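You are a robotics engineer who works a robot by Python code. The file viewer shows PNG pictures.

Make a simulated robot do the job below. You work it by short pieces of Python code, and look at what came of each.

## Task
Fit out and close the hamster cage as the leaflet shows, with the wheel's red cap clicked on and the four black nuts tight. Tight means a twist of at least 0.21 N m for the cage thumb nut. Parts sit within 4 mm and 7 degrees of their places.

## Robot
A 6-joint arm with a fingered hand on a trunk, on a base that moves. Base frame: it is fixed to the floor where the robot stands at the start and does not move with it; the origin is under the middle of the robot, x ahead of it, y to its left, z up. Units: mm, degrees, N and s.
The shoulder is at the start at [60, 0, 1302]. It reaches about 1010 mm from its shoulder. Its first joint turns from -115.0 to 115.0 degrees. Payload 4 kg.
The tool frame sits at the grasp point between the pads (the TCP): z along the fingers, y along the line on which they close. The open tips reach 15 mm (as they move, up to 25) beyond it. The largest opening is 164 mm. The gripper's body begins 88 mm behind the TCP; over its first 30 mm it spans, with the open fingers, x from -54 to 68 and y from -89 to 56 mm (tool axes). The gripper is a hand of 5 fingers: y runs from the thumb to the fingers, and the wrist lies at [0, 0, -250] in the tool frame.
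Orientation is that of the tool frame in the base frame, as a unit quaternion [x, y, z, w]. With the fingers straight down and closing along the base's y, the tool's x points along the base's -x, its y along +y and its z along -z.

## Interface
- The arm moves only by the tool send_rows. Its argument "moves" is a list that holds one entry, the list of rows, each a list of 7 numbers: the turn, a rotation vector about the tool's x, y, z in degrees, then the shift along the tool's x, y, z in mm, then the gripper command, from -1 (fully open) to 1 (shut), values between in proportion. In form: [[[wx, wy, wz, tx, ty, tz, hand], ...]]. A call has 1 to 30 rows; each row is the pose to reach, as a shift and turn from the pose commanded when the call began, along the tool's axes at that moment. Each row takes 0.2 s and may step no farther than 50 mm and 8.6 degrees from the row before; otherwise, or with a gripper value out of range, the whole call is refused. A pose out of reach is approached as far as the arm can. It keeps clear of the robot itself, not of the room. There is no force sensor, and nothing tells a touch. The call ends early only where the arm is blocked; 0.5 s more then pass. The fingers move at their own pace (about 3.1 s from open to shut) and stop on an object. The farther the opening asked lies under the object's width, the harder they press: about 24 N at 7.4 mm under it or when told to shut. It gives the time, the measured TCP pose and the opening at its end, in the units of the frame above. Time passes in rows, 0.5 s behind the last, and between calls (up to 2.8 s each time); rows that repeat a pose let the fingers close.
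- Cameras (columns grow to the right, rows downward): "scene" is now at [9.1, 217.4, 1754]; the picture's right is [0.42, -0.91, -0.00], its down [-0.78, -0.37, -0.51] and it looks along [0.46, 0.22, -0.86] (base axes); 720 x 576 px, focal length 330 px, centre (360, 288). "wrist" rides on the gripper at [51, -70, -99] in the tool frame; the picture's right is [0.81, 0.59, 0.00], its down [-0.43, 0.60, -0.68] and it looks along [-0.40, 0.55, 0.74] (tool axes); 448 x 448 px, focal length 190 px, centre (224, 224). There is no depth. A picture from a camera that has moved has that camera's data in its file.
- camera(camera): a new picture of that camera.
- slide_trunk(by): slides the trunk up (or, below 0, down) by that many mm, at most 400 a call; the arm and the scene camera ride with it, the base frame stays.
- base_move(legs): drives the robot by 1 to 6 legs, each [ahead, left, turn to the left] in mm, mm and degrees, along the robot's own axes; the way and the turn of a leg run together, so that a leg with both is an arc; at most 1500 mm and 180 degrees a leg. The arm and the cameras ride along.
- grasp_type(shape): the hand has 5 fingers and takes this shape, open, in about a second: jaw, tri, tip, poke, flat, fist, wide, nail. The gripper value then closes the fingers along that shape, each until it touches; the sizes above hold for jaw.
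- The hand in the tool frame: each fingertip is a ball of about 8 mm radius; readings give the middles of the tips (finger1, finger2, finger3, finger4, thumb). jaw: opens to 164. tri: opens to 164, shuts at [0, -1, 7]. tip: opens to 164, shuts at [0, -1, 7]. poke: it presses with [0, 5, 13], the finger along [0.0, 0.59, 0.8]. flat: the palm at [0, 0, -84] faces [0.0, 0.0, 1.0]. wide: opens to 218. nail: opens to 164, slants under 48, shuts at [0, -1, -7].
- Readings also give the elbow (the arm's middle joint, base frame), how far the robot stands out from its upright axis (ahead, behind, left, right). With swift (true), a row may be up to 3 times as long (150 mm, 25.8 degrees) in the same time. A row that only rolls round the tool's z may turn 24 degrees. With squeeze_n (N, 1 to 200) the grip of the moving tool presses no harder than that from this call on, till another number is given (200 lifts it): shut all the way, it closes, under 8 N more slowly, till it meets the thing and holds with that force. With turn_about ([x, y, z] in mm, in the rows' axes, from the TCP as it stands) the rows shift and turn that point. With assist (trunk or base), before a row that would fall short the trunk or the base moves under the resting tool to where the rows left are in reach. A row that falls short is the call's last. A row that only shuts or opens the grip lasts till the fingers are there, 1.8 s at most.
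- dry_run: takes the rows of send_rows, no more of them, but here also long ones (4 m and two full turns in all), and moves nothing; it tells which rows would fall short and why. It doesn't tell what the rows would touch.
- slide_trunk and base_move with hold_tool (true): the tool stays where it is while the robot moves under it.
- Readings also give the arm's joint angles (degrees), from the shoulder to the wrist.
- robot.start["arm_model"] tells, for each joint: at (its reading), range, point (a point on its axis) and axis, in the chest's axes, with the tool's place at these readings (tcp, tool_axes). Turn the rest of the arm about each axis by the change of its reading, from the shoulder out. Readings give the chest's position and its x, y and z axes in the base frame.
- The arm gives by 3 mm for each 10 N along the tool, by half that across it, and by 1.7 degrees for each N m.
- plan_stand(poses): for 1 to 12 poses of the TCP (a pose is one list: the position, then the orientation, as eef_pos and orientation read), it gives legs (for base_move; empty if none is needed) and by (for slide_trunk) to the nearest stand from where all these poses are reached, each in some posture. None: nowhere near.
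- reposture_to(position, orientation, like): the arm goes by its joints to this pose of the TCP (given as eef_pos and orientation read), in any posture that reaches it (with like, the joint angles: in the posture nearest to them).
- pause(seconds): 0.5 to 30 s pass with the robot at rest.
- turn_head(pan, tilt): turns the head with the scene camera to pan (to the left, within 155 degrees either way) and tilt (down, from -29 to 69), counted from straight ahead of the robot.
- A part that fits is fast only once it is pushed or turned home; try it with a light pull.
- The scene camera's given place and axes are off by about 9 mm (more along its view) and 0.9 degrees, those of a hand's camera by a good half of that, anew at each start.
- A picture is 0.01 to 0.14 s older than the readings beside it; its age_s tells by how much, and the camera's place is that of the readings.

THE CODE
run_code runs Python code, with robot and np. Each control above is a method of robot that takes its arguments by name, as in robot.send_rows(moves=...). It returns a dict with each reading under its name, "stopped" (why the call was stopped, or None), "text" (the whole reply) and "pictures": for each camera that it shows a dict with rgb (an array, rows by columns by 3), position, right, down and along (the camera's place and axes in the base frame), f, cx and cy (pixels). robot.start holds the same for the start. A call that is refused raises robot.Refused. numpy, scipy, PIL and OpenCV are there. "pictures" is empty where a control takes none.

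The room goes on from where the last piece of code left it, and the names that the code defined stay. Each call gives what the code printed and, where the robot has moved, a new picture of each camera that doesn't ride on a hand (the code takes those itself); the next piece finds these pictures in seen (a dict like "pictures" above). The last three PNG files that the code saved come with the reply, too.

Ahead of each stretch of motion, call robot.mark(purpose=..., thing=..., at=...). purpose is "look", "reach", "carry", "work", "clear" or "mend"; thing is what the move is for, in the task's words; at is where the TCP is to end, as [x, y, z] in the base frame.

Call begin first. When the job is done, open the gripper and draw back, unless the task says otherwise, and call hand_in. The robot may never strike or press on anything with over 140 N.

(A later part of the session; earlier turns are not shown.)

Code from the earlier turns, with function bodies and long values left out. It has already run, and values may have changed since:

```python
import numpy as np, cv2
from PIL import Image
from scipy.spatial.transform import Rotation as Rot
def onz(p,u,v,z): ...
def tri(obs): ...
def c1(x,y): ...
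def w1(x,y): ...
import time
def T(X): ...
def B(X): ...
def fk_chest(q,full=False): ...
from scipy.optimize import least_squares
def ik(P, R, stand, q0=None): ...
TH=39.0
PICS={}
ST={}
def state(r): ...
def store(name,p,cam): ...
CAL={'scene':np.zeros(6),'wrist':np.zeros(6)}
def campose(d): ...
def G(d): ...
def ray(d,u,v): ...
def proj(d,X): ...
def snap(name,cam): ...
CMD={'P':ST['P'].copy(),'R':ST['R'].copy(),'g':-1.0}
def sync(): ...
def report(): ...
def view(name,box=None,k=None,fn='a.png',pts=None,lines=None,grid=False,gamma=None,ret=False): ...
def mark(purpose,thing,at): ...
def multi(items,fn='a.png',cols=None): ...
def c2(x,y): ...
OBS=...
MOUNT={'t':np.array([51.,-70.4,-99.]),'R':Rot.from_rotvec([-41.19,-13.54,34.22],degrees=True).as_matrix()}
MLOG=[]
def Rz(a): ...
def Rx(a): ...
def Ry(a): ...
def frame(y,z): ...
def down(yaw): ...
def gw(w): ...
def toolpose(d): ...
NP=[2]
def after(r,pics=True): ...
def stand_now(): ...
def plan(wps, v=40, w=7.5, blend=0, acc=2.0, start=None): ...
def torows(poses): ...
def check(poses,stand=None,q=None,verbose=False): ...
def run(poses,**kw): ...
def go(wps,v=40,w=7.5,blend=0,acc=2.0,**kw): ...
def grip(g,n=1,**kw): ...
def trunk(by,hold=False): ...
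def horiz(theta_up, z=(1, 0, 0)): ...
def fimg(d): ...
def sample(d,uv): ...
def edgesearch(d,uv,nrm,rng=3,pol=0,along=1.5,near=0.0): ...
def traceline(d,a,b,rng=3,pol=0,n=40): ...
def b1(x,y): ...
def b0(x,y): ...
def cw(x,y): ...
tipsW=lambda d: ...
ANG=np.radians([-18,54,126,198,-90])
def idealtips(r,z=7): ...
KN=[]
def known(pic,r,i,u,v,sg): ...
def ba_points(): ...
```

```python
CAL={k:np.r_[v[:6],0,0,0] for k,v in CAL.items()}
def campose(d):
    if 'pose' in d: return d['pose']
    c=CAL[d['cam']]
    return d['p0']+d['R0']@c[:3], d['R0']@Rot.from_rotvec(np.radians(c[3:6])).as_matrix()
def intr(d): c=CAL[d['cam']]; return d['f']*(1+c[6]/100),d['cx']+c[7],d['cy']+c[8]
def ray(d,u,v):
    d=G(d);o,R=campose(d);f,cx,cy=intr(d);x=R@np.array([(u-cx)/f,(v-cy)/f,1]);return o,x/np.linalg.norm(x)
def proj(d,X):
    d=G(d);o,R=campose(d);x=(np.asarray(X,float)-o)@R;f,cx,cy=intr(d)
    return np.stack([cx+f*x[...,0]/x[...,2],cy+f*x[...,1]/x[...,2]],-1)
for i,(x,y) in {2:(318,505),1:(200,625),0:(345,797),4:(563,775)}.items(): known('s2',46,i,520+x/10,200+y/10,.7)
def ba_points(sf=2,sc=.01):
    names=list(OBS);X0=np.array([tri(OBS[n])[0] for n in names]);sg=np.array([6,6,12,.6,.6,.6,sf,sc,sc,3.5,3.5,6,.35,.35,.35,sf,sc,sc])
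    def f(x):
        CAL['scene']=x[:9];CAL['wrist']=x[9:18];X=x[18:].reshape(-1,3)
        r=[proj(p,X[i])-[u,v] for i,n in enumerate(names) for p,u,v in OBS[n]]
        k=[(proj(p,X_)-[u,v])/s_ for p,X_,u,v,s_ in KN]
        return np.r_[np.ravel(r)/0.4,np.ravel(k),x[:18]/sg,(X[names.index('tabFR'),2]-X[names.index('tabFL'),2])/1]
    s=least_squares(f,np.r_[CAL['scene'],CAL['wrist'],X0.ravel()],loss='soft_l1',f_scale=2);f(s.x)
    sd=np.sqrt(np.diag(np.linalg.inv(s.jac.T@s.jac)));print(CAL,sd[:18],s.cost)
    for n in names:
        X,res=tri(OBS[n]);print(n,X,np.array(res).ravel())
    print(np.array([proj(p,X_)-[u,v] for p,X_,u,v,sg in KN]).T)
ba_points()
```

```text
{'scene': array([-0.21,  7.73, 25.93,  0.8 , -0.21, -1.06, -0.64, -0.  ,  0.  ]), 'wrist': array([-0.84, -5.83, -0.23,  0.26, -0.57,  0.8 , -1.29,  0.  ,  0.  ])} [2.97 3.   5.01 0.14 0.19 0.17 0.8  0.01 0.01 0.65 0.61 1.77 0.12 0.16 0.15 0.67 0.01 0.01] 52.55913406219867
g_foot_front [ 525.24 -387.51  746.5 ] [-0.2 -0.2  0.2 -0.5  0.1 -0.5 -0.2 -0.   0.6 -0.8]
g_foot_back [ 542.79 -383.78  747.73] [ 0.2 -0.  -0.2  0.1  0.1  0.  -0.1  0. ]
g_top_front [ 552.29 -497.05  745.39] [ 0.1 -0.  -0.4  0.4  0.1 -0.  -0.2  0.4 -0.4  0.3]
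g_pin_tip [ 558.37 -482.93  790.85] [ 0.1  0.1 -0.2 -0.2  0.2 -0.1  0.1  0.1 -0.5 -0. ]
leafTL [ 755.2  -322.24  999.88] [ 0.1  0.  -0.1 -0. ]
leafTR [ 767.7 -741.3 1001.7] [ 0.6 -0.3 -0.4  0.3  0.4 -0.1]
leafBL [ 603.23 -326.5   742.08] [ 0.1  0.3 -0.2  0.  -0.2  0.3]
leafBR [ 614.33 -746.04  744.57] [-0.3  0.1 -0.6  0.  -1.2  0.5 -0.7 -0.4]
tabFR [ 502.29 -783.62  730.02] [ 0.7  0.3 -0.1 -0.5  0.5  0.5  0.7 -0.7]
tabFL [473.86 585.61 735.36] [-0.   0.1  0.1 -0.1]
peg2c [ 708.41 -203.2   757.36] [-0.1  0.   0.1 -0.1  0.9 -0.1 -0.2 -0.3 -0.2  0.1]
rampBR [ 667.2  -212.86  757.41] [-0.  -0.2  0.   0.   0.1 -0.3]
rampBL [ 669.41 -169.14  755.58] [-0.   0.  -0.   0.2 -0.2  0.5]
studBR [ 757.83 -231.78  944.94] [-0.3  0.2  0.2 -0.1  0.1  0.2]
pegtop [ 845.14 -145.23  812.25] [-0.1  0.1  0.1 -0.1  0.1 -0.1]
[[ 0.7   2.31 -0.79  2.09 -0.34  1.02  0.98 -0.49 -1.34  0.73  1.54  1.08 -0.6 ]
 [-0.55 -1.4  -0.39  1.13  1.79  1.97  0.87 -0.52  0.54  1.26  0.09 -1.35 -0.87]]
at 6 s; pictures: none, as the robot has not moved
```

```python
src=r'''
PAR={};SIG={};PRI={};OBJ={}
def seg_box(lo,hi):
    c=[[(hi if (i>>k)&1 else lo)[k] for k in range(3)] for i in range(8)]
    return [(c[i],c[i|1<<k]) for i in range(8) for k in range(3) if not (i>>k)&1]
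def basis(ax):
    ax=np.array(ax,float);ax/=np.linalg.norm(ax);u=np.cross(ax,[1,0,0] if abs(ax[0])<.8 else [0,1,0]);u/=np.linalg.norm(u);return u,np.cross(ax,u),ax
def seg_circ(c,ax,r,n=None):
    u,v,_=basis(ax);n=n or 48;t=np.arange(n+1)*2*np.pi/n;p=np.array(c,float)+r*(1+(np.pi/n)**2/3)*(np.cos(t)[:,None]*u+np.sin(t)[:,None]*v);return list(zip(p[:-1],p[1:]))
def seg_sil(a,b,r,cam,r2=None):
    a=np.array(a,float);b=np.array(b,float);u,v,ax=basis(b-a);c=cam-a;x,y=c@u,c@v;D=np.hypot(x,y);r2=r if r2 is None else r2
    re=r+(r2-r)*(c@ax)/np.linalg.norm(b-a)
    ph=np.arctan2(y,x);al=np.arccos(np.clip(re/D,-1,1));o=[]
    for s in(-1,1):
        e=np.cos(ph+s*al)*u+np.sin(ph+s*al)*v;o.append((a+r*e,b+r2*e))
    return o
def segs(prims,cam):
    S=[]
    for p in prims:
        k=p[0]
        if k in('box','wbox'): S+=seg_box(p[1],p[2])
        elif k=='rect':
            x0,y0,x1,y1,z=p[1:];c=[(x0,y0,z),(x1,y0,z),(x1,y1,z),(x0,y1,z)];S+=[(c[i],c[(i+1)%4]) for i in range(4)]
        elif k=='line': S+=[(p[i],p[i+1]) for i in range(1,len(p)-1)]
        elif k=='circ': S+=seg_circ(*p[1:])
        elif k=='sil': S+=seg_sil(p[1],p[2],p[3],cam,*p[4:])
        elif k in('cyl','tube'):
            ax=np.subtract(p[2],p[1]);S+=seg_circ(p[1],ax,p[3])+seg_circ(p[2],ax,p[3])+seg_sil(p[1],p[2],p[3],cam)
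            if k=='tube': S+=seg_circ(p[1],ax,p[4])+seg_circ(p[2],ax,p[4])
    return np.array(S,float).reshape(-1,2,3)
def inside(prims,X,m=0.3):
    o=np.zeros(X.shape[:-1],bool)
    for p in prims:
        k=p[0]
        if k in('box','sbox'): o|=((X>np.array(p[1])+m)&(X<np.array(p[2])-m)).all(-1)
        elif k in('cyl','tube','scyl','cap'):
            a=np.array(p[1],float);ax=np.array(p[2])-a;L=np.linalg.norm(ax);ax=ax/L;t=(X-a)@ax
            if k=='cap': o|=np.linalg.norm(X-a-np.clip(t,0,L)[...,None]*ax,axis=-1)<p[3];continue
            r=np.linalg.norm(X-a-t[...,None]*ax,axis=-1);i=(t>m)&(t<L-m)&(r<p[3]-m)
            if k=='tube': i&=r>p[4]+m
            o|=i
    return o
class Obj:
    def __init__(s,name,geom,pars,held=False,pics=None,parent=None):
        s.name=name;s.geom=geom;s.held=held;s.pics=pics;s.parent=parent;OBJ[name]=s
        base=dict(x=(0,0),y=(0,0),z=(0,0),rx=(0,0),ry=(0,0),rz=(0,0));base.update(pars);s.keys={};s.R0=np.eye(3)
        for k,v in base.items():
            if isinstance(v,str): s.keys[k]=v
            else: s.keys[k]=name+'.'+k;PAR[name+'.'+k]=PRI[name+'.'+k]=float(v[0]);SIG[name+'.'+k]=v[1]
    def p(s): return type('P',(),{k:PAR[v] for k,v in s.keys.items()})
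    def pose(s,d=None,p=None):
        p=p or s.p();R=Rot.from_euler('xyz',[p.rx,p.ry,p.rz],degrees=True).as_matrix()@s.R0;t=np.array([p.x,p.y,p.z])
        if s.held:
            P_,R_=(ST['P'],ST['R']) if d is None else (G(d)['P'],G(d)['R']);return R_@R,R_@t+P_
        if s.parent: R_,P_=OBJ[s.parent].pose(d);return R_@R,R_@t+P_
        return R,t
    def W(s,x,d=None): R,t=s.pose(d);return np.asarray(x,float)@R.T+t
    def world(s,d):
        p=s.p();R,t=s.pose(d,p);cam=R.T@(campose(d)[0]-t);return segs(s.geom(p),cam)@R.T+t
    def allkeys(s): return list(s.keys.values())+([OBJ[s.parent].keys[k] for k in('x','y','z','rx','ry','rz')] if s.parent else [])
    def on(s,n): return s.pics is None or s.pics[0]<=int(n[1:])<=s.pics[1]
    def show(s,sd=None): print(s.name,{k:(round(PAR[v],2) if not sd or v not in sd else '%.2f+-%.2f'%(PAR[v],sd[v])) for k,v in s.keys.items() if SIG[v]>0})
def handprims(d,fat=0):
    o=[('cap',(0,0,-128),(0,0,-129),52+fat),('scyl',(0,0,-135),(0,0,-88),56+fat),('cap',(0,0,-150),(0,0,-260),42+fat)]
    for a,t in zip(ANG,d['tips']):
        e=np.array([np.cos(a),np.sin(a),0]);r=np.hypot(t[0],t[1]);kr=np.interp(r,[8,46,90,120],[50,66,70,85]);k=e*kr+[0,0,np.interp(r,[8,46,90],[-37,-38,-40])]
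        o+=[('cap',e*46+[0,0,-88],k,11+fat),('cap',k,t+e*1.3,10.5+fat)]
    if d['cam']=='scene':
        o+=[('cap',(51,-70,-105),(45,-62,-110),24+fat),('cap',(45,-62,-110),(20,-28,-135),10+fat)]
    return o
def visible(n,X,names=None,hand=True):
    d=G(n);o=campose(d)[0];v=o-X;L=np.linalg.norm(v,axis=1);v=v/L[:,None];vis=np.ones(len(X),bool)
    st=np.r_[np.arange(.5,12,.5),np.arange(12,60,1.5),np.arange(60,420,3.)]
    Q=(X[:,None]+np.minimum(st[None],L[:,None]-6)[...,None]*v[:,None]).astype(np.float32)
    for ob in OBJ.values():
        if not ob.on(n): continue
        R,t=ob.pose(d);i=np.where(vis)[0];vis[i]&=~inside(ob.geom(ob.p()),(Q[i]-t)@R).any(1)
    if hand:
        i=np.where(vis)[0];st=np.linspace(0,1,120);Q=o+(X[i]-o)[:,None]*(np.minimum(1,260/L[i])[:,None]*st[None,6:])[...,None] if d['cam']=='wrist' else X[i][:,None]+v[i][:,None]*(st*600)[None,:,None]
        vis[i]&=~inside(handprims(d,1.5),(Q-d['P'])@d['R']).any(1)
        if d['cam']=='scene':
            _,_,pts=fk_chest(d['q'],True);Rc=Rz(d['xyh'][2]-TH);pts=[Rc@p+d['chest'] for p in pts]
            Q=X[i][:,None]+(o-X[i])[:,None]*st[None,:,None]
            vis[i]&=~inside([('cap',pts[1],pts[3],85),('cap',pts[3],pts[5],62)],Q).any(1)
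            vis[i]&=~inside([('sbox',(-160,-210,-400),(152,210,-98))],(Q-d['chest'])@Rc).any(1)
    return vis
def samples(ob,n,step=3.):
    d=G(n);S=ob.world(d);o,R=campose(d);H,W_=d['rgb'].shape[:2];idx=[];tt=[]
    z=((S-o)@R)[...,2];acc=0
    for i in range(len(S)):
        if z[i].max()<15: continue
        if z[i].min()>15 and np.linalg.norm(S[i,1]-S[i,0])<12:
            l=np.linalg.norm(np.diff(proj(d,S[i]),axis=0))
            if l<step*1.5:
                acc+=l
                if acc>=step: acc=0;idx.append(i);tt.append(.5)
                continue
        t=np.linspace(0,1,200);X=S[i,0]+(S[i,1]-S[i,0])*t[:,None];ok=((X-o)@R)[:,2]>15;t=t[ok];uv=proj(d,X[ok])
        ok=(uv>4).all(1)&(uv[:,0]<W_-4)&(uv[:,1]<H-4);t=t[ok];uv=uv[ok]
        if len(t)<2: continue
        c=np.r_[0,np.cumsum(np.linalg.norm(np.diff(uv,axis=0),axis=1))];m=min(2.,c[-1]/2);k=int(np.clip((c[-1]-2*m)/step+1,1,40))
        for x in (np.linspace(m,c[-1]-m,k) if k>1 else [c[-1]/2]): idx.append(i);tt.append(np.interp(x,c,t))
    idx=np.array(idx,int);tt=np.array(tt)
    if not len(idx): return None
    X=S[idx,0]+(S[idx,1]-S[idx,0])*tt[:,None];uv=proj(d,X)
    ok=(uv>4).all(1)&(uv[:,0]<W_-4)&(uv[:,1]<H-4);idx,tt,X,uv=idx[ok],tt[ok],X[ok],uv[ok]
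    if not len(idx): return None
    ok=visible(n,X)
    for (x0,y0,x1,y1) in d.get('mask',[]): ok&=~((uv[:,0]>x0)&(uv[:,0]<x1)&(uv[:,1]>y0)&(uv[:,1]<y1))
    idx,tt,X,uv=idx[ok],tt[ok],X[ok],uv[ok]
    if not len(idx): return None
    e=S[idx,1]-S[idx,0];tn=proj(d,X+.01*e)-uv;tn/=np.linalg.norm(tn,axis=1)[:,None]+1e-12
    return idx,tt,uv,np.c_[-tn[:,1],tn[:,0]]
BLK={}
def measure(name,n,rng=3,minstr=3.5,step=3.,sep=2.0):
    ob=OBJ[name];BLK.pop((name,n),None)
    if not ob.on(n): return
    s=samples(ob,n,step)
    if s is None: return
    idx,tt,uv,nr=s;obs,st=edgesearch(n,uv,nr,rng,0,1.0,near=1.0);ok=st>minstr
    dv=uv[None]-uv[:,None];dn=np.abs((dv*nr[:,None]).sum(-1));dt=np.abs(dv[...,0]*nr[:,None,1]-dv[...,1]*nr[:,None,0])
    amb=((dn<sep)&(dn>.35)&(dt<step*.7)&(np.abs(nr@nr.T)>.9)&(idx[None]!=idx[:,None])).any(1)
    w=np.clip(st/12,0,1)*np.where(amb,.3,1)/np.sqrt(np.maximum(1,np.bincount(idx)[idx]/8))
    if ok.any(): BLK[(name,n)]=(idx[ok],tt[ok],nr[ok],obs[ok],w[ok])
def setcal():
    for c in('scene','wrist'): CAL[c]=np.array([PAR['%s%d'%(c,i)] for i in range(9)])
def blockres(key):
    idx,tt,nr,obs,w=BLK[key];d=G(key[1]);S=OBJ[key[0]].world(d);X=S[idx,0]+(S[idx,1]-S[idx,0])*tt[:,None]
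    return ((proj(d,X)-obs)*nr).sum(1)
PTS=[]   # (object, local point fn or array, picture, u, v, sigma)
EXTRA=[] # (keys, fn -> residuals in sigmas)
def solve(names,pics=None,cal=False,it=3,fix=(),sg=.4,only=None):
    keys=[k for k in BLK if k[0] in names and (pics is None or k[1] in pics)]
    free=[k for n in names for k in OBJ[n].keys.values()]
    if cal: free+=['%s%d'%(c,i) for c in (('scene','wrist') if cal is True else cal) for i in range(9)]+[k for e in EXTRA for k in e[0] if '.' not in k and not k.startswith(('scene','wrist'))]
    free=[k for k in dict.fromkeys(free) if SIG[k]>0 and k not in fix and (only is None or k.split('.')[-1] in only)];col={k:i for i,k in enumerate(free)}
    terms=[(OBJ[k[0]].allkeys()+['%s%d'%(G(k[1])['cam'],i) for i in range(9)],(lambda k=k:blockres(k)/sg),BLK[k][4]) for k in keys]
    for on,x,n,u,v,s_ in PTS:
        if on in names and (pics is None or n in pics): terms.append((OBJ[on].allkeys()+['%s%d'%(G(n)['cam'],i) for i in range(9)],(lambda on=on,x=x,n=n,u=u,v=v,s_=s_:(proj(n,OBJ[on].W(x(OBJ[on].p()) if callable(x) else x,n))-[u,v])/s_),None))
    terms+=[(k,f,None) for k,f in EXTRA if any(x in col for x in k)]
    for _ in range(it):
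        setcal();J=[];r=[];W=[];rob=[]
        for ks,f,w in terms:
            r0=np.ravel(f());j=np.zeros((len(r0),len(free)))
            for k in dict.fromkeys(ks):
                if k in col: PAR[k]+=.01;setcal();j[:,col[k]]=(np.ravel(f())-r0)/.01;PAR[k]-=.01
            setcal();J.append(j);r.append(r0);W.append(np.ones(len(r0)) if w is None else w);rob.append(np.full(len(r0),1.2 if w is not None else 4))
        J=np.vstack(J);r=np.concatenate(r);W=np.concatenate(W);rob=np.concatenate(rob)
        pw=np.array([1/SIG[k]**2 for k in free]);pr=np.array([PAR[k]-PRI[k] for k in free]);dx=np.zeros(len(free))
        for c in(4,3,2,1.5,1,1,1,1):
            w=W**2/(1+((r+J@dx)/(rob*c))**2);H=J.T@(J*w[:,None])+np.diag(pw);dx=-np.linalg.solve(H,J.T@(w*r)+pw*pr)
        for k in free: PAR[k]+=dx[col[k]]
    setcal();return dict(zip(free,np.sqrt(np.diag(np.linalg.inv(H)))))
def fit(names,pics,rngs=(3,2,1.5),cal=False,quiet=False,**kw):
    if isinstance(names,str): names=[names]
    for rg in rngs:
        for a in names:
            for n in pics: measure(a,n,rg)
        sd=solve(names,pics,cal,it=2,**kw)
    if not quiet:
        for a in names:
            OBJ[a].show(sd);print('   ',{n:(len(BLK[(a,n)][0]),round(float(np.median(np.abs(blockres((a,n))))),2)) for n in pics if (a,n) in BLK})
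        if cal:
            for c in('scene','wrist'): print(c,CAL[c][:7],np.array([sd.get('%s%d'%(c,i),0) for i in range(7)]))
    return sd
def over(n,names,box=None,k=None,pad=10,size=700,pts=None,gamma=None,dots=True):
    if isinstance(names,str): names=[names]
    ss=[s[2] for s in (samples(OBJ[a],n,1.0) for a in names) if s is not None];uv=np.vstack(ss) if ss else np.zeros((0,2))
    if box is None: box=(*(uv.min(0)-pad),*(uv.max(0)+pad)) if len(uv) else (0,0,448,448)
    box=[int(round(b)) for b in box];k=k or max(1,min(16,int(size/max(box[2]-box[0],box[3]-box[1]))))
    c=view(n,box,k,ret=True,grid=True,pts=pts,gamma=gamma)
    if dots:
        for p in uv: cv2.circle(c,(int(((p[0]-box[0])*k-.5)*16),int(((p[1]-box[1])*k-.5)*16)),14,(255,0,255),-1,cv2.LINE_AA,4)
    cv2.putText(c,'%s %d,%d k%g'%(n,box[0],box[1],k),(30,c.shape[0]-6),0,.5,(0,255,255),1);return c
def tile(ims,fn='a.png',cols=None):
    cols=cols or len(ims);rows=[]
    for i in range(0,len(ims),cols):
        h=max(a.shape[0] for a in ims[i:i+cols]);rows.append(np.hstack([np.pad(a,((0,h-a.shape[0]),(0,0),(0,0))) for a in ims[i:i+cols]]))
    w=max(a.shape[1] for a in rows);Image.fromarray(np.vstack([np.pad(a,((0,0),(0,w-a.shape[1]),(0,0))) for a in rows])).save(fn);print(fn,[a.shape[1::-1] for a in ims])
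'''
open('fitlib.py','w').write(src); exec(src)
for c,sg in (('scene',[6,6,14,.6,.6,.6,1.0,0,0]),('wrist',[3.5,3.5,7,.4,.4,.4,1.0,0,0])):
    for i in range(9): PAR[c+str(i)]=float(CAL[c][i]) if i<7 else 0.;PRI[c+str(i)]=0;SIG[c+str(i)]=sg[i]
setcal()
for k in('tipr','tipz','tipr90'): PAR[k]=PRI[k]=1.0 if k=='tipr' else 0.;SIG[k]=1.0
KT=[('w2',46,i,120+x/4,130+y/4,1.0) for i,(x,y) in {2:(428,523),3:(198,430),1:(658,421),4:(240,180),0:(612,172)}.items()]
KT+=[('s1',90,i,550+(x-840)/6,290+y/6,.7) for i,(x,y) in {2:(990,148),1:(952,393),0:(1258,612),4:(1470,463)}.items()]
KT+=[('s2',46,i,520+x/10,200+y/10,.7) for i,(x,y) in {2:(318,505),1:(200,625),0:(345,797),4:(563,775)}.items()]
def tipres(): return [(proj(n,G(n)['P']+G(n)['R']@idealtips(r+PAR['tipr90' if r>80 else 'tipr'],7+PAR['tipz'])[i])-[u,v])/s_ for n,r,i,u,v,s_ in KT]
EXTRA.append((['tipr','tipz','tipr90']+[c+str(i) for c in('scene','wrist') for i in range(9)],tipres))
ZT=735
for n,xy,z in [('cage corners',[b1(222,1078),b1(1131,878),b1(83,530)],753),('socket',[b1(308,532),b1(360,521),b1(371,549),b1(318,561)],768),('collar',[b1(288,524),b1(371,507),b1(386,553),b1(301,571)],768),('peg1',[b1(592,547),b1(637,538),b1(652,574),b1(607,585)],753),('peg2',[b1(830,498),b1(873,490),b1(890,527),b1(846,536)],753),('ramp',[b1(808,611),b1(919,594),b1(1028,838),b1(915,858)],753),('house',[b1(457,789),b1(498,931),b1(305,975)],753),('studs',[b1(246,750),b1(999,50),b1(100,205),b1(1252,549)],944),('table',[c2(81,887),c2(1471,568),c2(105,388)],735),('lid',[c2(217,612),c2(557,547),c2(521,377),c2(212,430)],738)]:
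    print(n,[onz('s1',*a,z)[:2] for a in xy])
```

```text
cage corners [array([527.94,  91.26]), array([ 533.34, -246.1 ]), array([769.88,  94.74])]
socket [array([738.84,  11.73]), array([739.61,  -9.04]), array([725.69,  -9.98]), array([724.59,  11.14])]
collar [array([744.25,  18.38]), array([745.25, -14.81]), array([722.6 , -15.13]), array([721.42,  18.54])]
peg1 [array([718.5 , -97.66]), array([ 718.86, -116.1 ]), array([ 700.93, -116.73]), array([699.7 , -98.17])]
peg2 [array([ 721.08, -196.43]), array([ 721.15, -214.41]), array([ 702.35, -214.77]), array([ 701.94, -196.41])]
ramp [array([ 671.03, -170.21]), array([ 669.3 , -214.74]), array([ 557.27, -215.83]), array([ 558.35, -172.63])]
house [array([623.06, -17.82]), array([562.54, -16.9 ]), array([560.48,  54.27])]
studs [array([539.27,  79.29]), array([ 759.34, -233.35]), array([755.32,  80.52]), array([ 542.88, -231.07])]
table [array([473.84, 585.91]), array([ 498.54, -777.06]), array([1058.97,  602.36])]
lid [array([723.57, 474.45]), array([726.81, 134.17]), array([969.81, 134.71]), array([965.06, 481.32])]
at 6 s; pictures: none, as the robot has not moved
```

```python
def g_table(p): return [('sbox',(0,p.y0,-p.t),(p.d,p.y1,0)),('line',(p.d,p.y0,0),(0,p.y0,0),(0,p.y1,0),(p.d,p.y1,0)),('line',(0,p.y0,-p.t),(0,p.y1,-p.t))]
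Obj('table',g_table,dict(x=(484,30),z=(735,30),rz=(1,3),y0=(-778,30),y1=(586,30),d=(575,0),t=(25,5)))
def g_cage(p):
    o=[('sbox',(-p.a,-p.b,p.zt-p.z),(p.a,p.b,0))]
    for z in (0,p.zt-p.z):
        for s in(-1,1): o+=[('line',(s*p.a,-p.b+12,z),(s*p.a,p.b-12,z)),('line',(-p.a+12,s*p.b,z),(p.a-12,s*p.b,z))]
    for sx in(-1,1):
        for sy in(-1,1):
            xs=sorted([sx*p.po_x,sx*p.pi_x]);ys=sorted([sy*p.po_y,sy*p.pi_y])
            o+=[('sbox',(xs[0],ys[0],0),(xs[1],ys[1],p.h))]
            for x,y in[(p.po_x,p.po_y),(p.pi_x,p.po_y),(p.po_x,p.pi_y)]: o+=[('line',(sx*x,sy*y,0),(sx*x,sy*y,p.h))]
            o+=[('line',(sx*p.pi_x,sy*p.po_y,p.h),(sx*p.po_x,sy*p.po_y,p.h),(sx*p.po_x,sy*p.pi_y,p.h))]
    for y in(p.p1y,p.p2y): o+=[('rect',p.px-p.ph,y-p.ph,p.px+p.ph,y+p.ph,0)]
    o+=[('rect',p.r0,p.ry0,p.r1,p.ry1,0),('rect',p.h0,p.hy0,p.h1,p.hy1,0)]
    o+=[('box',(p.sx-p.ca,p.sy-p.cb,0),(p.sx+p.ca,p.sy+p.cb,p.ch)),('rect',p.sx-p.sa,p.sy-p.sb,p.sx+p.sa,p.sy+p.sb,p.ch)]
    return o
Obj('cage',g_cage,dict(x=(650,20),y=(-76,20),z=(753,20),rz=(.8,3),zt='table.z',a=(120,5),b=(170,5),po_x=(116,5),pi_x=(94,5),po_y=(165,5),pi_y=(143,5),h=(170,10),px=(60,5),p1y=(-32,5),p2y=(-130,5),ph=(9,2),r0=(-93,5),r1=(19,5),ry0=(-139,5),ry1=(-95,5),h0=(-88,5),h1=(-26,5),hy0=(59,5),hy1=(135,8),sx=(83,5),sy=(76,5),ca=(11.5,2),cb=(16.5,2),ch=(12,5),sa=(7,2),sb=(10.5,2)))
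def g_leaf(p): return [('sbox',(0,-p.w,0),(3,0,p.h)),('line',(0,0,0),(0,-p.w,0),(0,-p.w,p.h),(0,0,p.h),(0,0,0))]
Obj('leaf',g_leaf,dict(x=(604,20),y=(-326,20),z=(742,20),ry=(30.5,5),rz=(1.2,3),w=(420,10),h=(300,10)))
def g_lid(p):
    return [('sbox',(-p.a,-p.b,-p.t),(p.a,p.b,0))]+[('line',(s*p.a,-p.b+10,0),(s*p.a,p.b-10,0)) for s in(-1,1)]+[('line',(-p.a+10,s*p.b,0),(p.a-10,s*p.b,0)) for s in(-1,1)]
Obj('lid',g_lid,dict(x=(846,20),y=(305,20),z=(739,10),rz=(.8,3),a=(121,5),b=(171,5),t=(4,0)))
def g_green(p): # origin: top end, on the underside; x toward the top end
    return [('box',(-p.L,-p.w/2,0),(0,p.w/2,p.t)),('scyl',(-p.e,0,p.t),(-p.e,0,p.t+p.pl),p.pr),('sil',(-p.e,0,p.t+2),(-p.e,0,p.t+p.pl-4),p.pr)]
Obj('green',g_green,dict(x=(562,20),y=(-494,20),z='table.z',rz=(-76.5,5),L=(113,5),w=(19,3),t=(11,3),e=(10,3),pl=(46,0),pr=(3,1)),pics=[0,99])
OBJ['green'].keys['z']='table.z'
pics=['s0','s1','w0','w1','w2']
t0=time.time();sd=fit(['table','cage','leaf','lid','green'],pics,(4,3,2,1.5),cal=True);print(time.time()-t0,PAR['tipr'],PAR['tipz'],PAR['tipr90'])
tile([over('s1',['cage','green'],(325,190,560,335),6)],'a.png')
tile([over('w2',['cage','green','leaf','table'],(0,70,448,448),3)],'b.png')
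```

```text
table {'x': '483.71+-0.95', 'z': '739.88+-1.19', 'rz': '0.75+-0.07', 'y0': '-779.26+-0.63', 'y1': '585.20+-1.39', 't': '28.24+-0.70'}
    {'s0': (137, 0.1), 's1': (138, 0.09), 'w0': (67, 0.41), 'w1': (63, 0.56), 'w2': (91, 0.17)}
cage {'x': '645.83+-0.89', 'y': '-73.77+-0.63', 'z': '760.49+-1.19', 'rz': '0.71+-0.07', 'zt': '739.88+-1.19', 'a': '119.86+-0.24', 'b': '170.42+-0.28', 'po_x': '112.45+-0.23', 'pi_x': '92.68+-0.26', 'po_y': '164.88+-0.28', 'pi_y': '142.19+-0.24', 'h': '169.85+-0.30', 'px': '59.14+-0.43', 'p1y': '-31.51+-0.59', 'p2y': '-129.42+-0.42', 'ph': '8.29+-0.24', 'r0': '-92.86+-0.52', 'r1': '18.63+-0.38', 'ry0': '-137.60+-0.33', 'ry1': '-95.13+-0.32', 'h0': '-87.35+-0.44', 'h1': '-24.54+-0.46', 'hy0': '57.97+-0.42', 'hy1': '134.99+-8.00', 'sx': '83.23+-1.88', 'sy': '74.96+-1.75', 'ca': '8.97+-0.78', 'cb': '16.27+-1.65', 'ch': '11.35+-2.95', 'sa': '8.40+-0.73', 'sb': '10.58+-1.50'}
    {'s0': (291, 0.19), 's1': (346, 0.2), 'w0': (162, 0.25), 'w1': (184, 0.3), 'w2': (189, 0.31)}
leaf {'x': '599.15+-0.80', 'y': '-322.90+-0.56', 'z': '745.61+-1.24', 'ry': '29.96+-0.11', 'rz': '2.04+-0.11', 'w': '423.58+-0.64', 'h': '302.24+-0.41'}
    {'s0': (132, 0.09), 's1': (144, 0.07), 'w0': (66, 0.13), 'w1': (61, 0.07), 'w2': (51, 0.16)}
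lid {'x': '840.94+-1.48', 'y': '303.26+-1.17', 'z': '745.92+-1.47', 'rz': '0.79+-0.16', 'a': '120.12+-0.39', 'b': '169.98+-0.39'}
    {'s0': (93, 0.07), 's1': (103, 0.06), 'w0': (4, 0.17), 'w1': (9, 0.18)}
green {'x': '558.42+-0.57', 'y': '-493.57+-0.45', 'z': '739.88+-1.19', 'rz': '-77.00+-0.21', 'L': '111.76+-0.43', 'w': '19.86+-0.25', 't': '9.77+-0.32', 'e': '11.88+-0.37', 'pr': '3.46+-0.19'}
    {'s0': (35, 0.32), 's1': (38, 0.21), 'w0': (43, 0.09), 'w1': (59, 0.09), 'w2': (81, 0.12)}
scene [-8.53  3.71 23.34  0.64  0.25 -0.91 -0.3 ] [1.12 1.22 2.29 0.05 0.06 0.06 0.26]
wrist [-0.92 -6.17 -7.51  0.14 -0.37  0.8  -0.55] [0.32 0.73 1.13 0.04 0.05 0.05 0.16]
12.095828771591187 3.196744415623986 -0.3223888250958267 1.9590878709855295
a.png [(1410, 870)]
b.png [(1344, 1134)]
at 6 s; pictures: a.png, b.png
```

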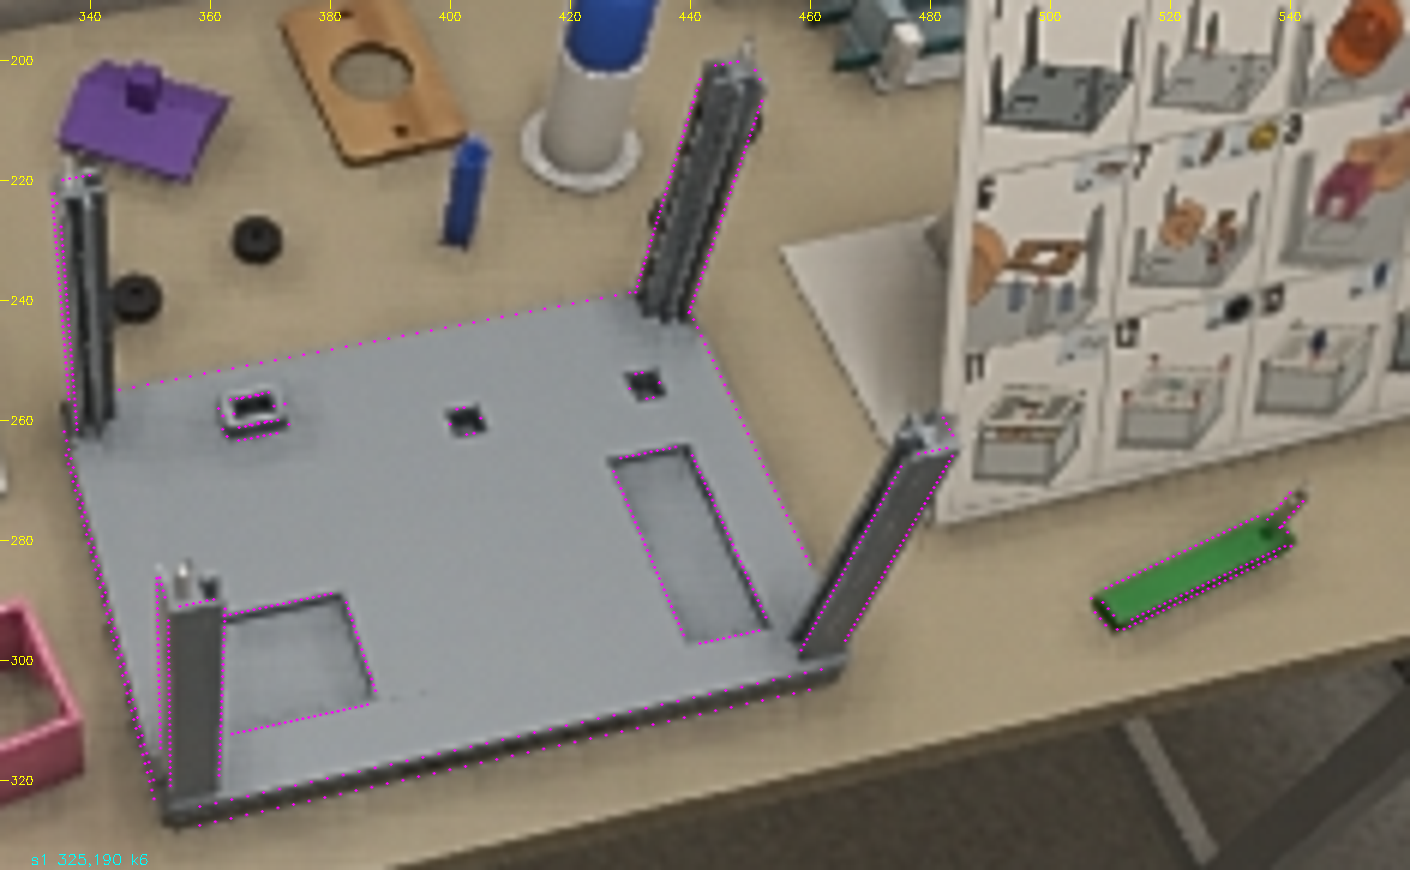

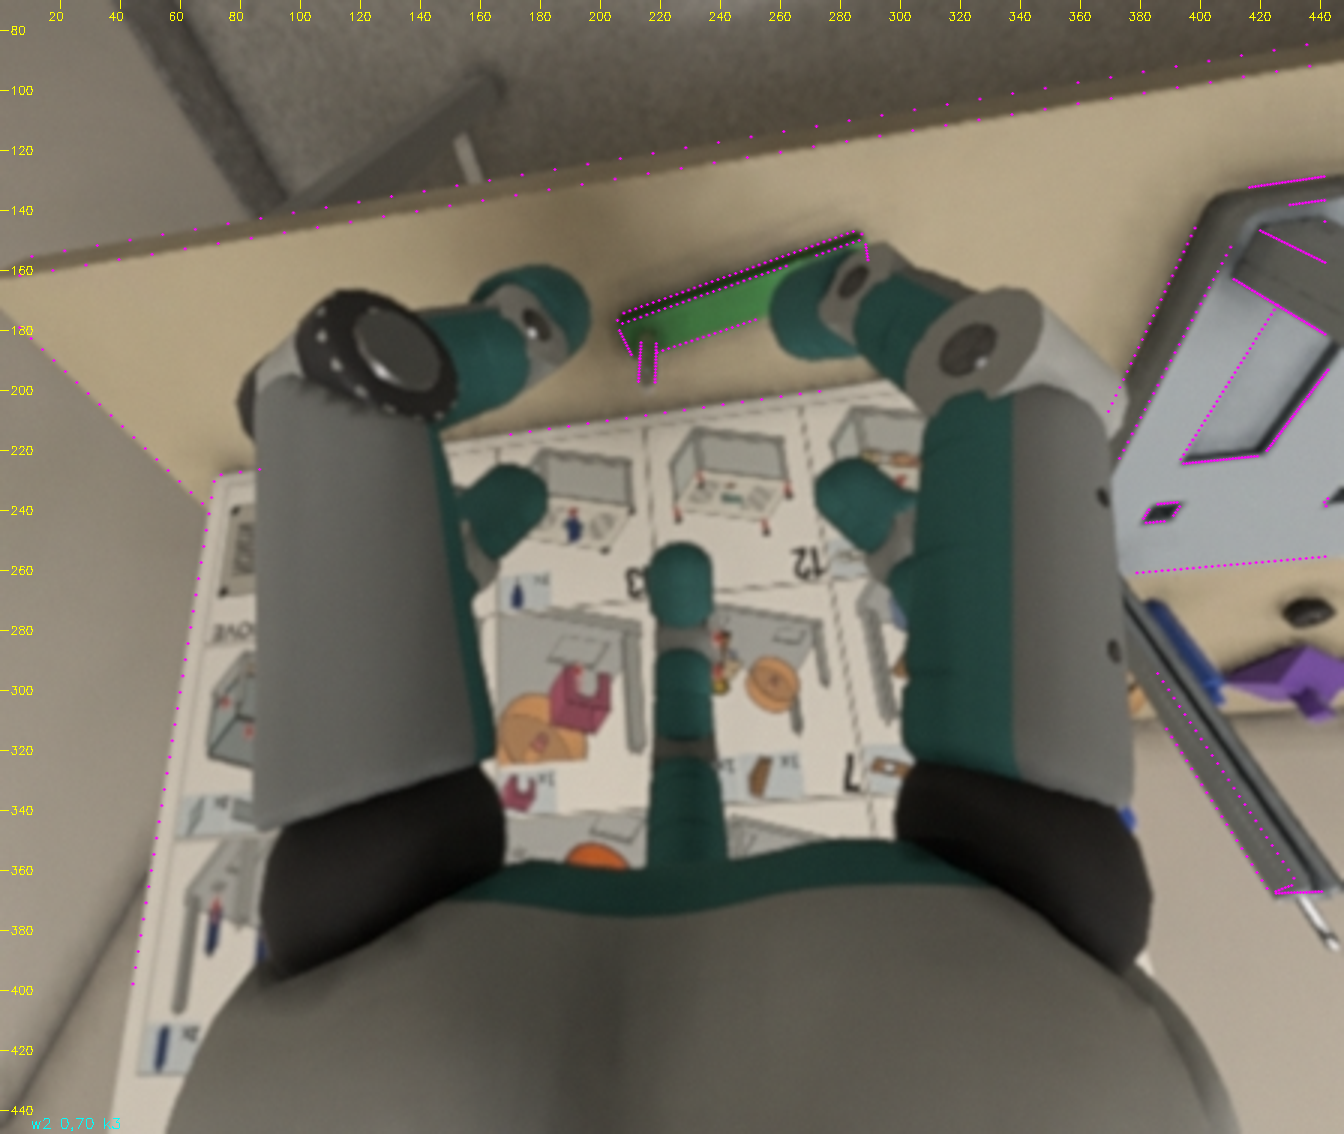

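```python
sync()
gp=OBJ['green'].W([-15,0,0]); Rg=down(PAR['green.rz']+108); print(gp)
mark('reach','green wheel stand',[gp[0],gp[1],756])
n=go([([gp[0]-4,gp[1],830],Rg,gw(54)),([gp[0]-2,gp[1],785],Rg,gw(54),.6)],v=30,blend=.8)
print(ST['tips'])
tile([over('w%d'%n,['cage','green','leaf','table'],(0,60,448,400),3)],'a.png')
```

```text
[ 555.05 -478.95  739.88]
pic 3 t 7.4 stopped None P [ 549.47 -480.55  782.85] err [-3.57 -1.6  -2.15] rot err [-0.22  0.25 -0.4 ] w 54.3 q [  2.3  64.3   0.   66.7  -0.5  48.9 -71.6] chest [   3.28   -0.72 1151.  ]
[[ 33.   -9.7   5.9]
 [ 20.8  27.8   6.1]
 [-21.3  28.    5.9]
 [-33.3 -10.8   6.8]
 [ -0.4 -35.    6. ]]
a.png [(1344, 1020)]
at 7 s; pictures: scene, a.png
```

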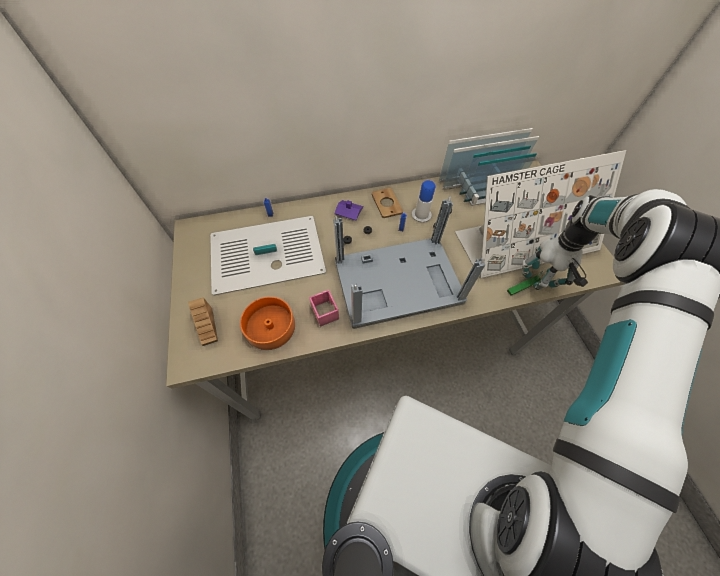

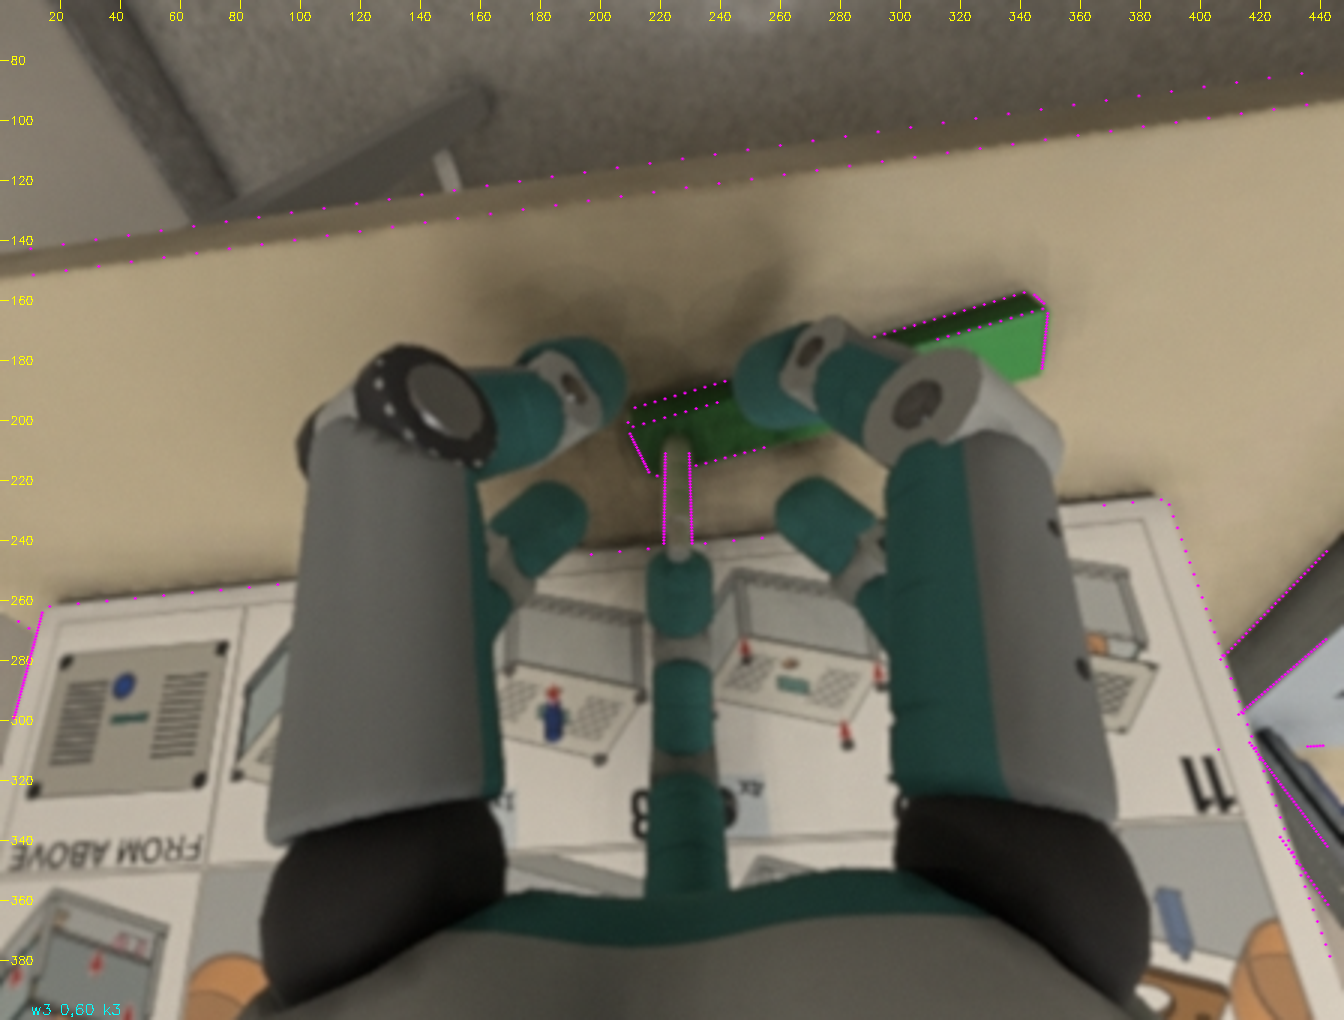

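```python
r=robot.camera(camera='wrist'); d=store('w999',r['pictures']['wrist'],'wrist')
print(toolpose(d)[0],ST['P'],T(ST['r']['eef_pos']),CMD['P'],r['pictures']['wrist']['age_s'],r['text'],r['taken'])
print(np.array(MLOG))
print(ST['r']['text'])
```

```text
[ 549.47 -480.55  782.85] [ 549.47 -480.55  782.85] [ 548.82 -478.91  781.9 ] [ 553.05 -478.95  785.  ] 0.105 taken 
[[ 49.62 -68.17 -99.54 -41.28 -13.39  34.27]
 [ 49.03 -70.85 -99.94 -41.25 -13.39  34.29]]
time: 7.4
eef_pos: [727.9, -26.8, 781.9]
orientation: [0.177, 0.984, -0.004, 0.001]
gripper_width: 54.3
shape: jaw
fingertips: [[33.0, -9.7, 5.9], [20.8, 27.8, 6.1], [-21.3, 28.0, 5.9], [-33.3, -10.8, 6.8], [-0.4, -35.0, 6.0]]
joint angles: [2.3, 64.3, 0.0, 66.7, -0.5, 48.9, -71.6]
elbow: [394.9, -15.8, 1271.9]
joints allow a turn about the tool's z of: [240.0, -100.0]
trunk travel left (down, up): [-680.0, 310.0]
robot x, y, heading: [0.1, 0.1, 0.2]
stands out: [795.0, 308.0, 308.0, 308.0]
chest position: [3.0, 1.5, 1151.0]
chest axes: [[1.0, 0.0, -0.0024], [0.0, 1.0, -0.0007], [0.0024, 0.0007, 1.0]]
head pan, tilt: [25.1, 59.3]
at 7 s; pictures: none, as the robot has not moved
```

```python
del PICS['w999']
MOUNT['R']=Rot.from_rotvec([-41.23,-13.46,34.25],degrees=True).as_matrix(); MOUNT['t']=np.array([50.6,-70.1,-99.2])
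def retool():
    for n in list(PICS):
        if n[0]=='w':
            P_,R_=toolpose(n)
            for m in (n,'s'+n[1:]):
                if m in PICS: PICS[m]['P'],PICS[m]['R']=P_,R_
    n='w%d'%(NP[0]-1);ST['P'],ST['R']=toolpose(n)
retool()
pics=['s0','s1','w0','w1','w2','w3']
sd=fit(['table','cage','leaf','lid','green'],pics,(2,1.5),cal=True,quiet=True)
for a in('table','leaf','green'): OBJ[a].show(sd)
print(CAL,PAR['tipr'])
sync();gp=OBJ['green'].W([-15,0,0]); Rg=down(PAR['green.rz']+108); print(gp)
n=go([([gp[0]-1,gp[1],gp[2]+17],Rg,None)],v=10,acc=1.5)
print(ST['tips'])
tile([over('w%d'%n,['green','leaf'],(120,130,400,300),4)],'a.png')
```

```text
table {'x': '483.23+-0.87', 'z': '739.39+-1.17', 'rz': '0.77+-0.06', 'y0': '-779.48+-0.54', 'y1': '584.89+-1.29', 't': '28.08+-0.58'}
leaf {'x': '598.46+-0.66', 'y': '-322.86+-0.45', 'z': '745.13+-1.18', 'ry': '29.92+-0.08', 'rz': '2.10+-0.07', 'w': '423.60+-0.54', 'h': '302.31+-0.34'}
green {'x': '557.94+-0.52', 'y': '-493.34+-0.37', 'z': '739.39+-1.17', 'rz': '-76.94+-0.15', 'L': '111.61+-0.30', 'w': '19.84+-0.20', 't': '10.24+-0.23', 'e': '11.45+-0.24', 'pr': '3.82+-0.11'}
{'scene': array([-7.81,  4.08, 23.55,  0.62,  0.23, -0.93, -0.3 ,  0.  ,  0.  ]), 'wrist': array([-1.  , -6.64, -7.41,  0.15, -0.35,  0.78, -0.59,  0.  ,  0.  ])} 3.126337021469323
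[ 554.56 -478.73  739.39]
pic 4 t 8.7 stopped None P [ 552.96 -477.    756.73] err [-0.59  1.73  0.34] rot err [ 0.16 -0.16 -0.11] w 54.5 q [  2.   67.5   0.   64.6   0.3  47.7 -72.3] chest [   3.13   -0.74 1151.  ]
[[ 33.   -9.7   5.9]
 [ 20.8  27.8   6.1]
 [-21.   27.2   6.6]
 [-33.3 -10.8   6.8]
 [ -0.4 -35.    6. ]]
a.png [(1120, 680)]
at 9 s; pictures: scene, a.png
```

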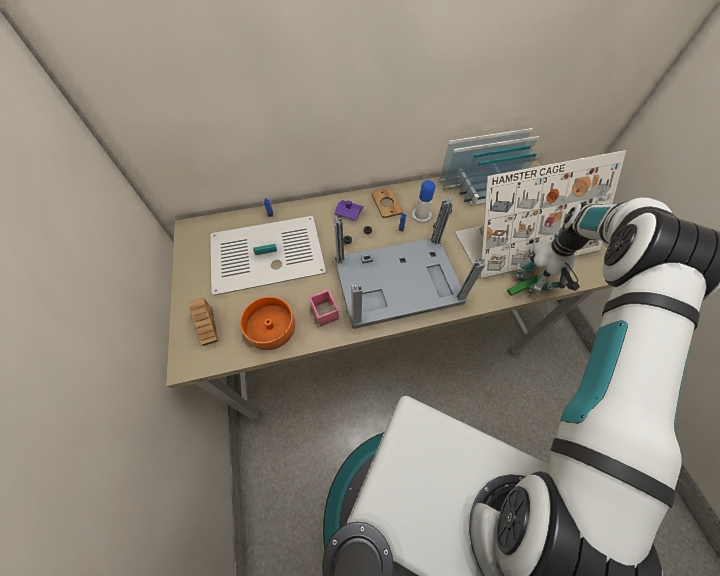

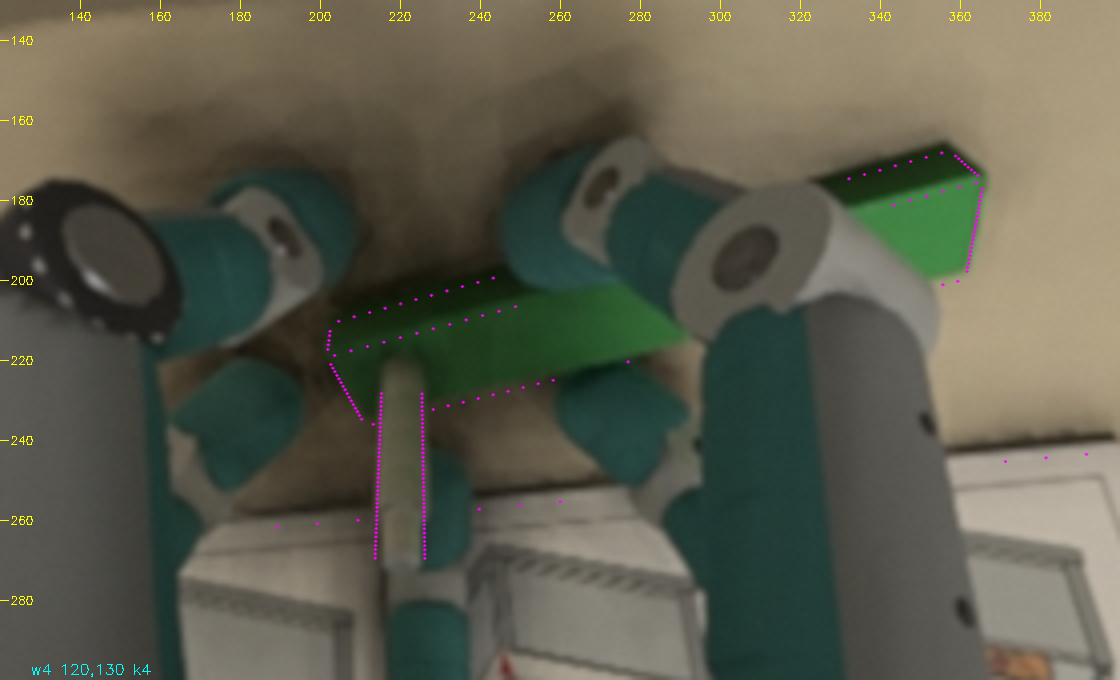

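```python
def campose(d):
    c=CAL[d['cam']];o=d['p0']+d['R0']@c[:3];R=d['R0']@Rot.from_rotvec(np.radians(c[3:6])).as_matrix()
    if 'dp' in d:
        e=d['dp'];Re=Rot.from_rotvec(np.radians(e[3:])).as_matrix();pv=d.get('piv',d['p0']);o=pv+Re@(o-pv)+e[:3];R=Re@R
    return o,R
def resect(n,names,rngs=(4,3,2),st=3,sr=.5,keep=False):
    d=G(n);d.setdefault('dp',np.zeros(6))
    if d['cam']=='wrist': d['piv']=d['P'].copy()
    for rg in rngs:
        for a in names: measure(a,n,rg)
        ks=[(a,n) for a in names if (a,n) in BLK]
        def f(x): d['dp']=x; return np.r_[np.concatenate([blockres(k)*BLK[k][4]/.4 for k in ks]),x[:3]/st,x[3:]/sr]
        s=least_squares(f,d['dp'].copy(),loss='cauchy',f_scale=1.5,diff_step=None,x_scale=1);f(s.x)
    print(n,'dp',s.x,'sd',np.sqrt(np.diag(np.linalg.inv(s.jac.T@s.jac))),{k[0]:(len(BLK[k][0]),round(float(np.median(np.abs(blockres(k)))),2)) for k in ks})
    if not keep: del d['dp']
    return s.x
tile([over('w4',['green','leaf','table','cage'],(0,60,448,400),3)],'a.png')
for n in('w0','w1','w2','w3','w4'): resect(n,['table','cage','leaf','green'])
for n in('s1','s2','s3','s4'): resect(n,['table','cage','lid'])
```

```text
a.png [(1344, 1020)]
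w0 dp [ 1.04  0.66  1.56  0.01  0.24 -0.12] sd [0.49 0.63 0.87 0.05 0.12 0.06] {'table': (65, 0.33), 'cage': (165, 0.25), 'leaf': (62, 0.13), 'green': (43, 0.12)}
w1 dp [ 0.15 -0.01  1.61 -0.02  0.21  0.02] sd [0.22 0.42 0.56 0.03 0.08 0.05] {'table': (63, 0.37), 'cage': (172, 0.26), 'leaf': (62, 0.13), 'green': (52, 0.13)}
w2 dp [ 0.22 -0.38  0.09  0.07  0.13  0.03] sd [0.12 0.2  0.18 0.03 0.06 0.03] {'table': (93, 0.12), 'cage': (185, 0.24), 'leaf': (52, 0.09), 'green': (79, 0.15)}
w3 dp [-0.02 -0.09  0.21  0.02  0.13  0.04] sd [0.06 0.11 0.17 0.03 0.09 0.03] {'table': (67, 0.15), 'cage': (54, 0.25), 'leaf': (71, 0.18), 'green': (85, 0.19)}
w4 dp [ 1.84 -0.23  0.76 -0.11  0.03  0.17] sd [0.09 0.1  0.16 0.05 0.1  0.05] {'table': (67, 0.23), 'cage': (18, 0.24), 'leaf': (55, 0.28), 'green': (86, 0.34)}
s1 dp [ 1.36 -0.08  0.74  0.    0.09  0.01] sd [1.18 0.74 0.95 0.04 0.08 0.03] {'table': (138, 0.09), 'cage': (346, 0.19), 'lid': (103, 0.08)}
s2 dp [ 1.86 -0.32  1.2   0.01  0.12  0.  ] sd [1.15 0.8  0.98 0.04 0.08 0.03] {'table': (123, 0.1), 'cage': (348, 0.2), 'lid': (103, 0.08)}
s3 dp [ 1.52 -1.04  0.79  0.05  0.09  0.01] sd [1.13 0.79 0.99 0.04 0.08 0.03] {'table': (115, 0.1), 'cage': (348, 0.18), 'lid': (103, 0.07)}
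s4 dp [ 1.62 -0.98  0.87  0.06  0.09  0.01] sd [1.13 0.79 0.99 0.04 0.08 0.03] {'table': (113, 0.1), 'cage': (348, 0.19), 'lid': (103, 0.07)}
at 9 s; pictures: a.png
```

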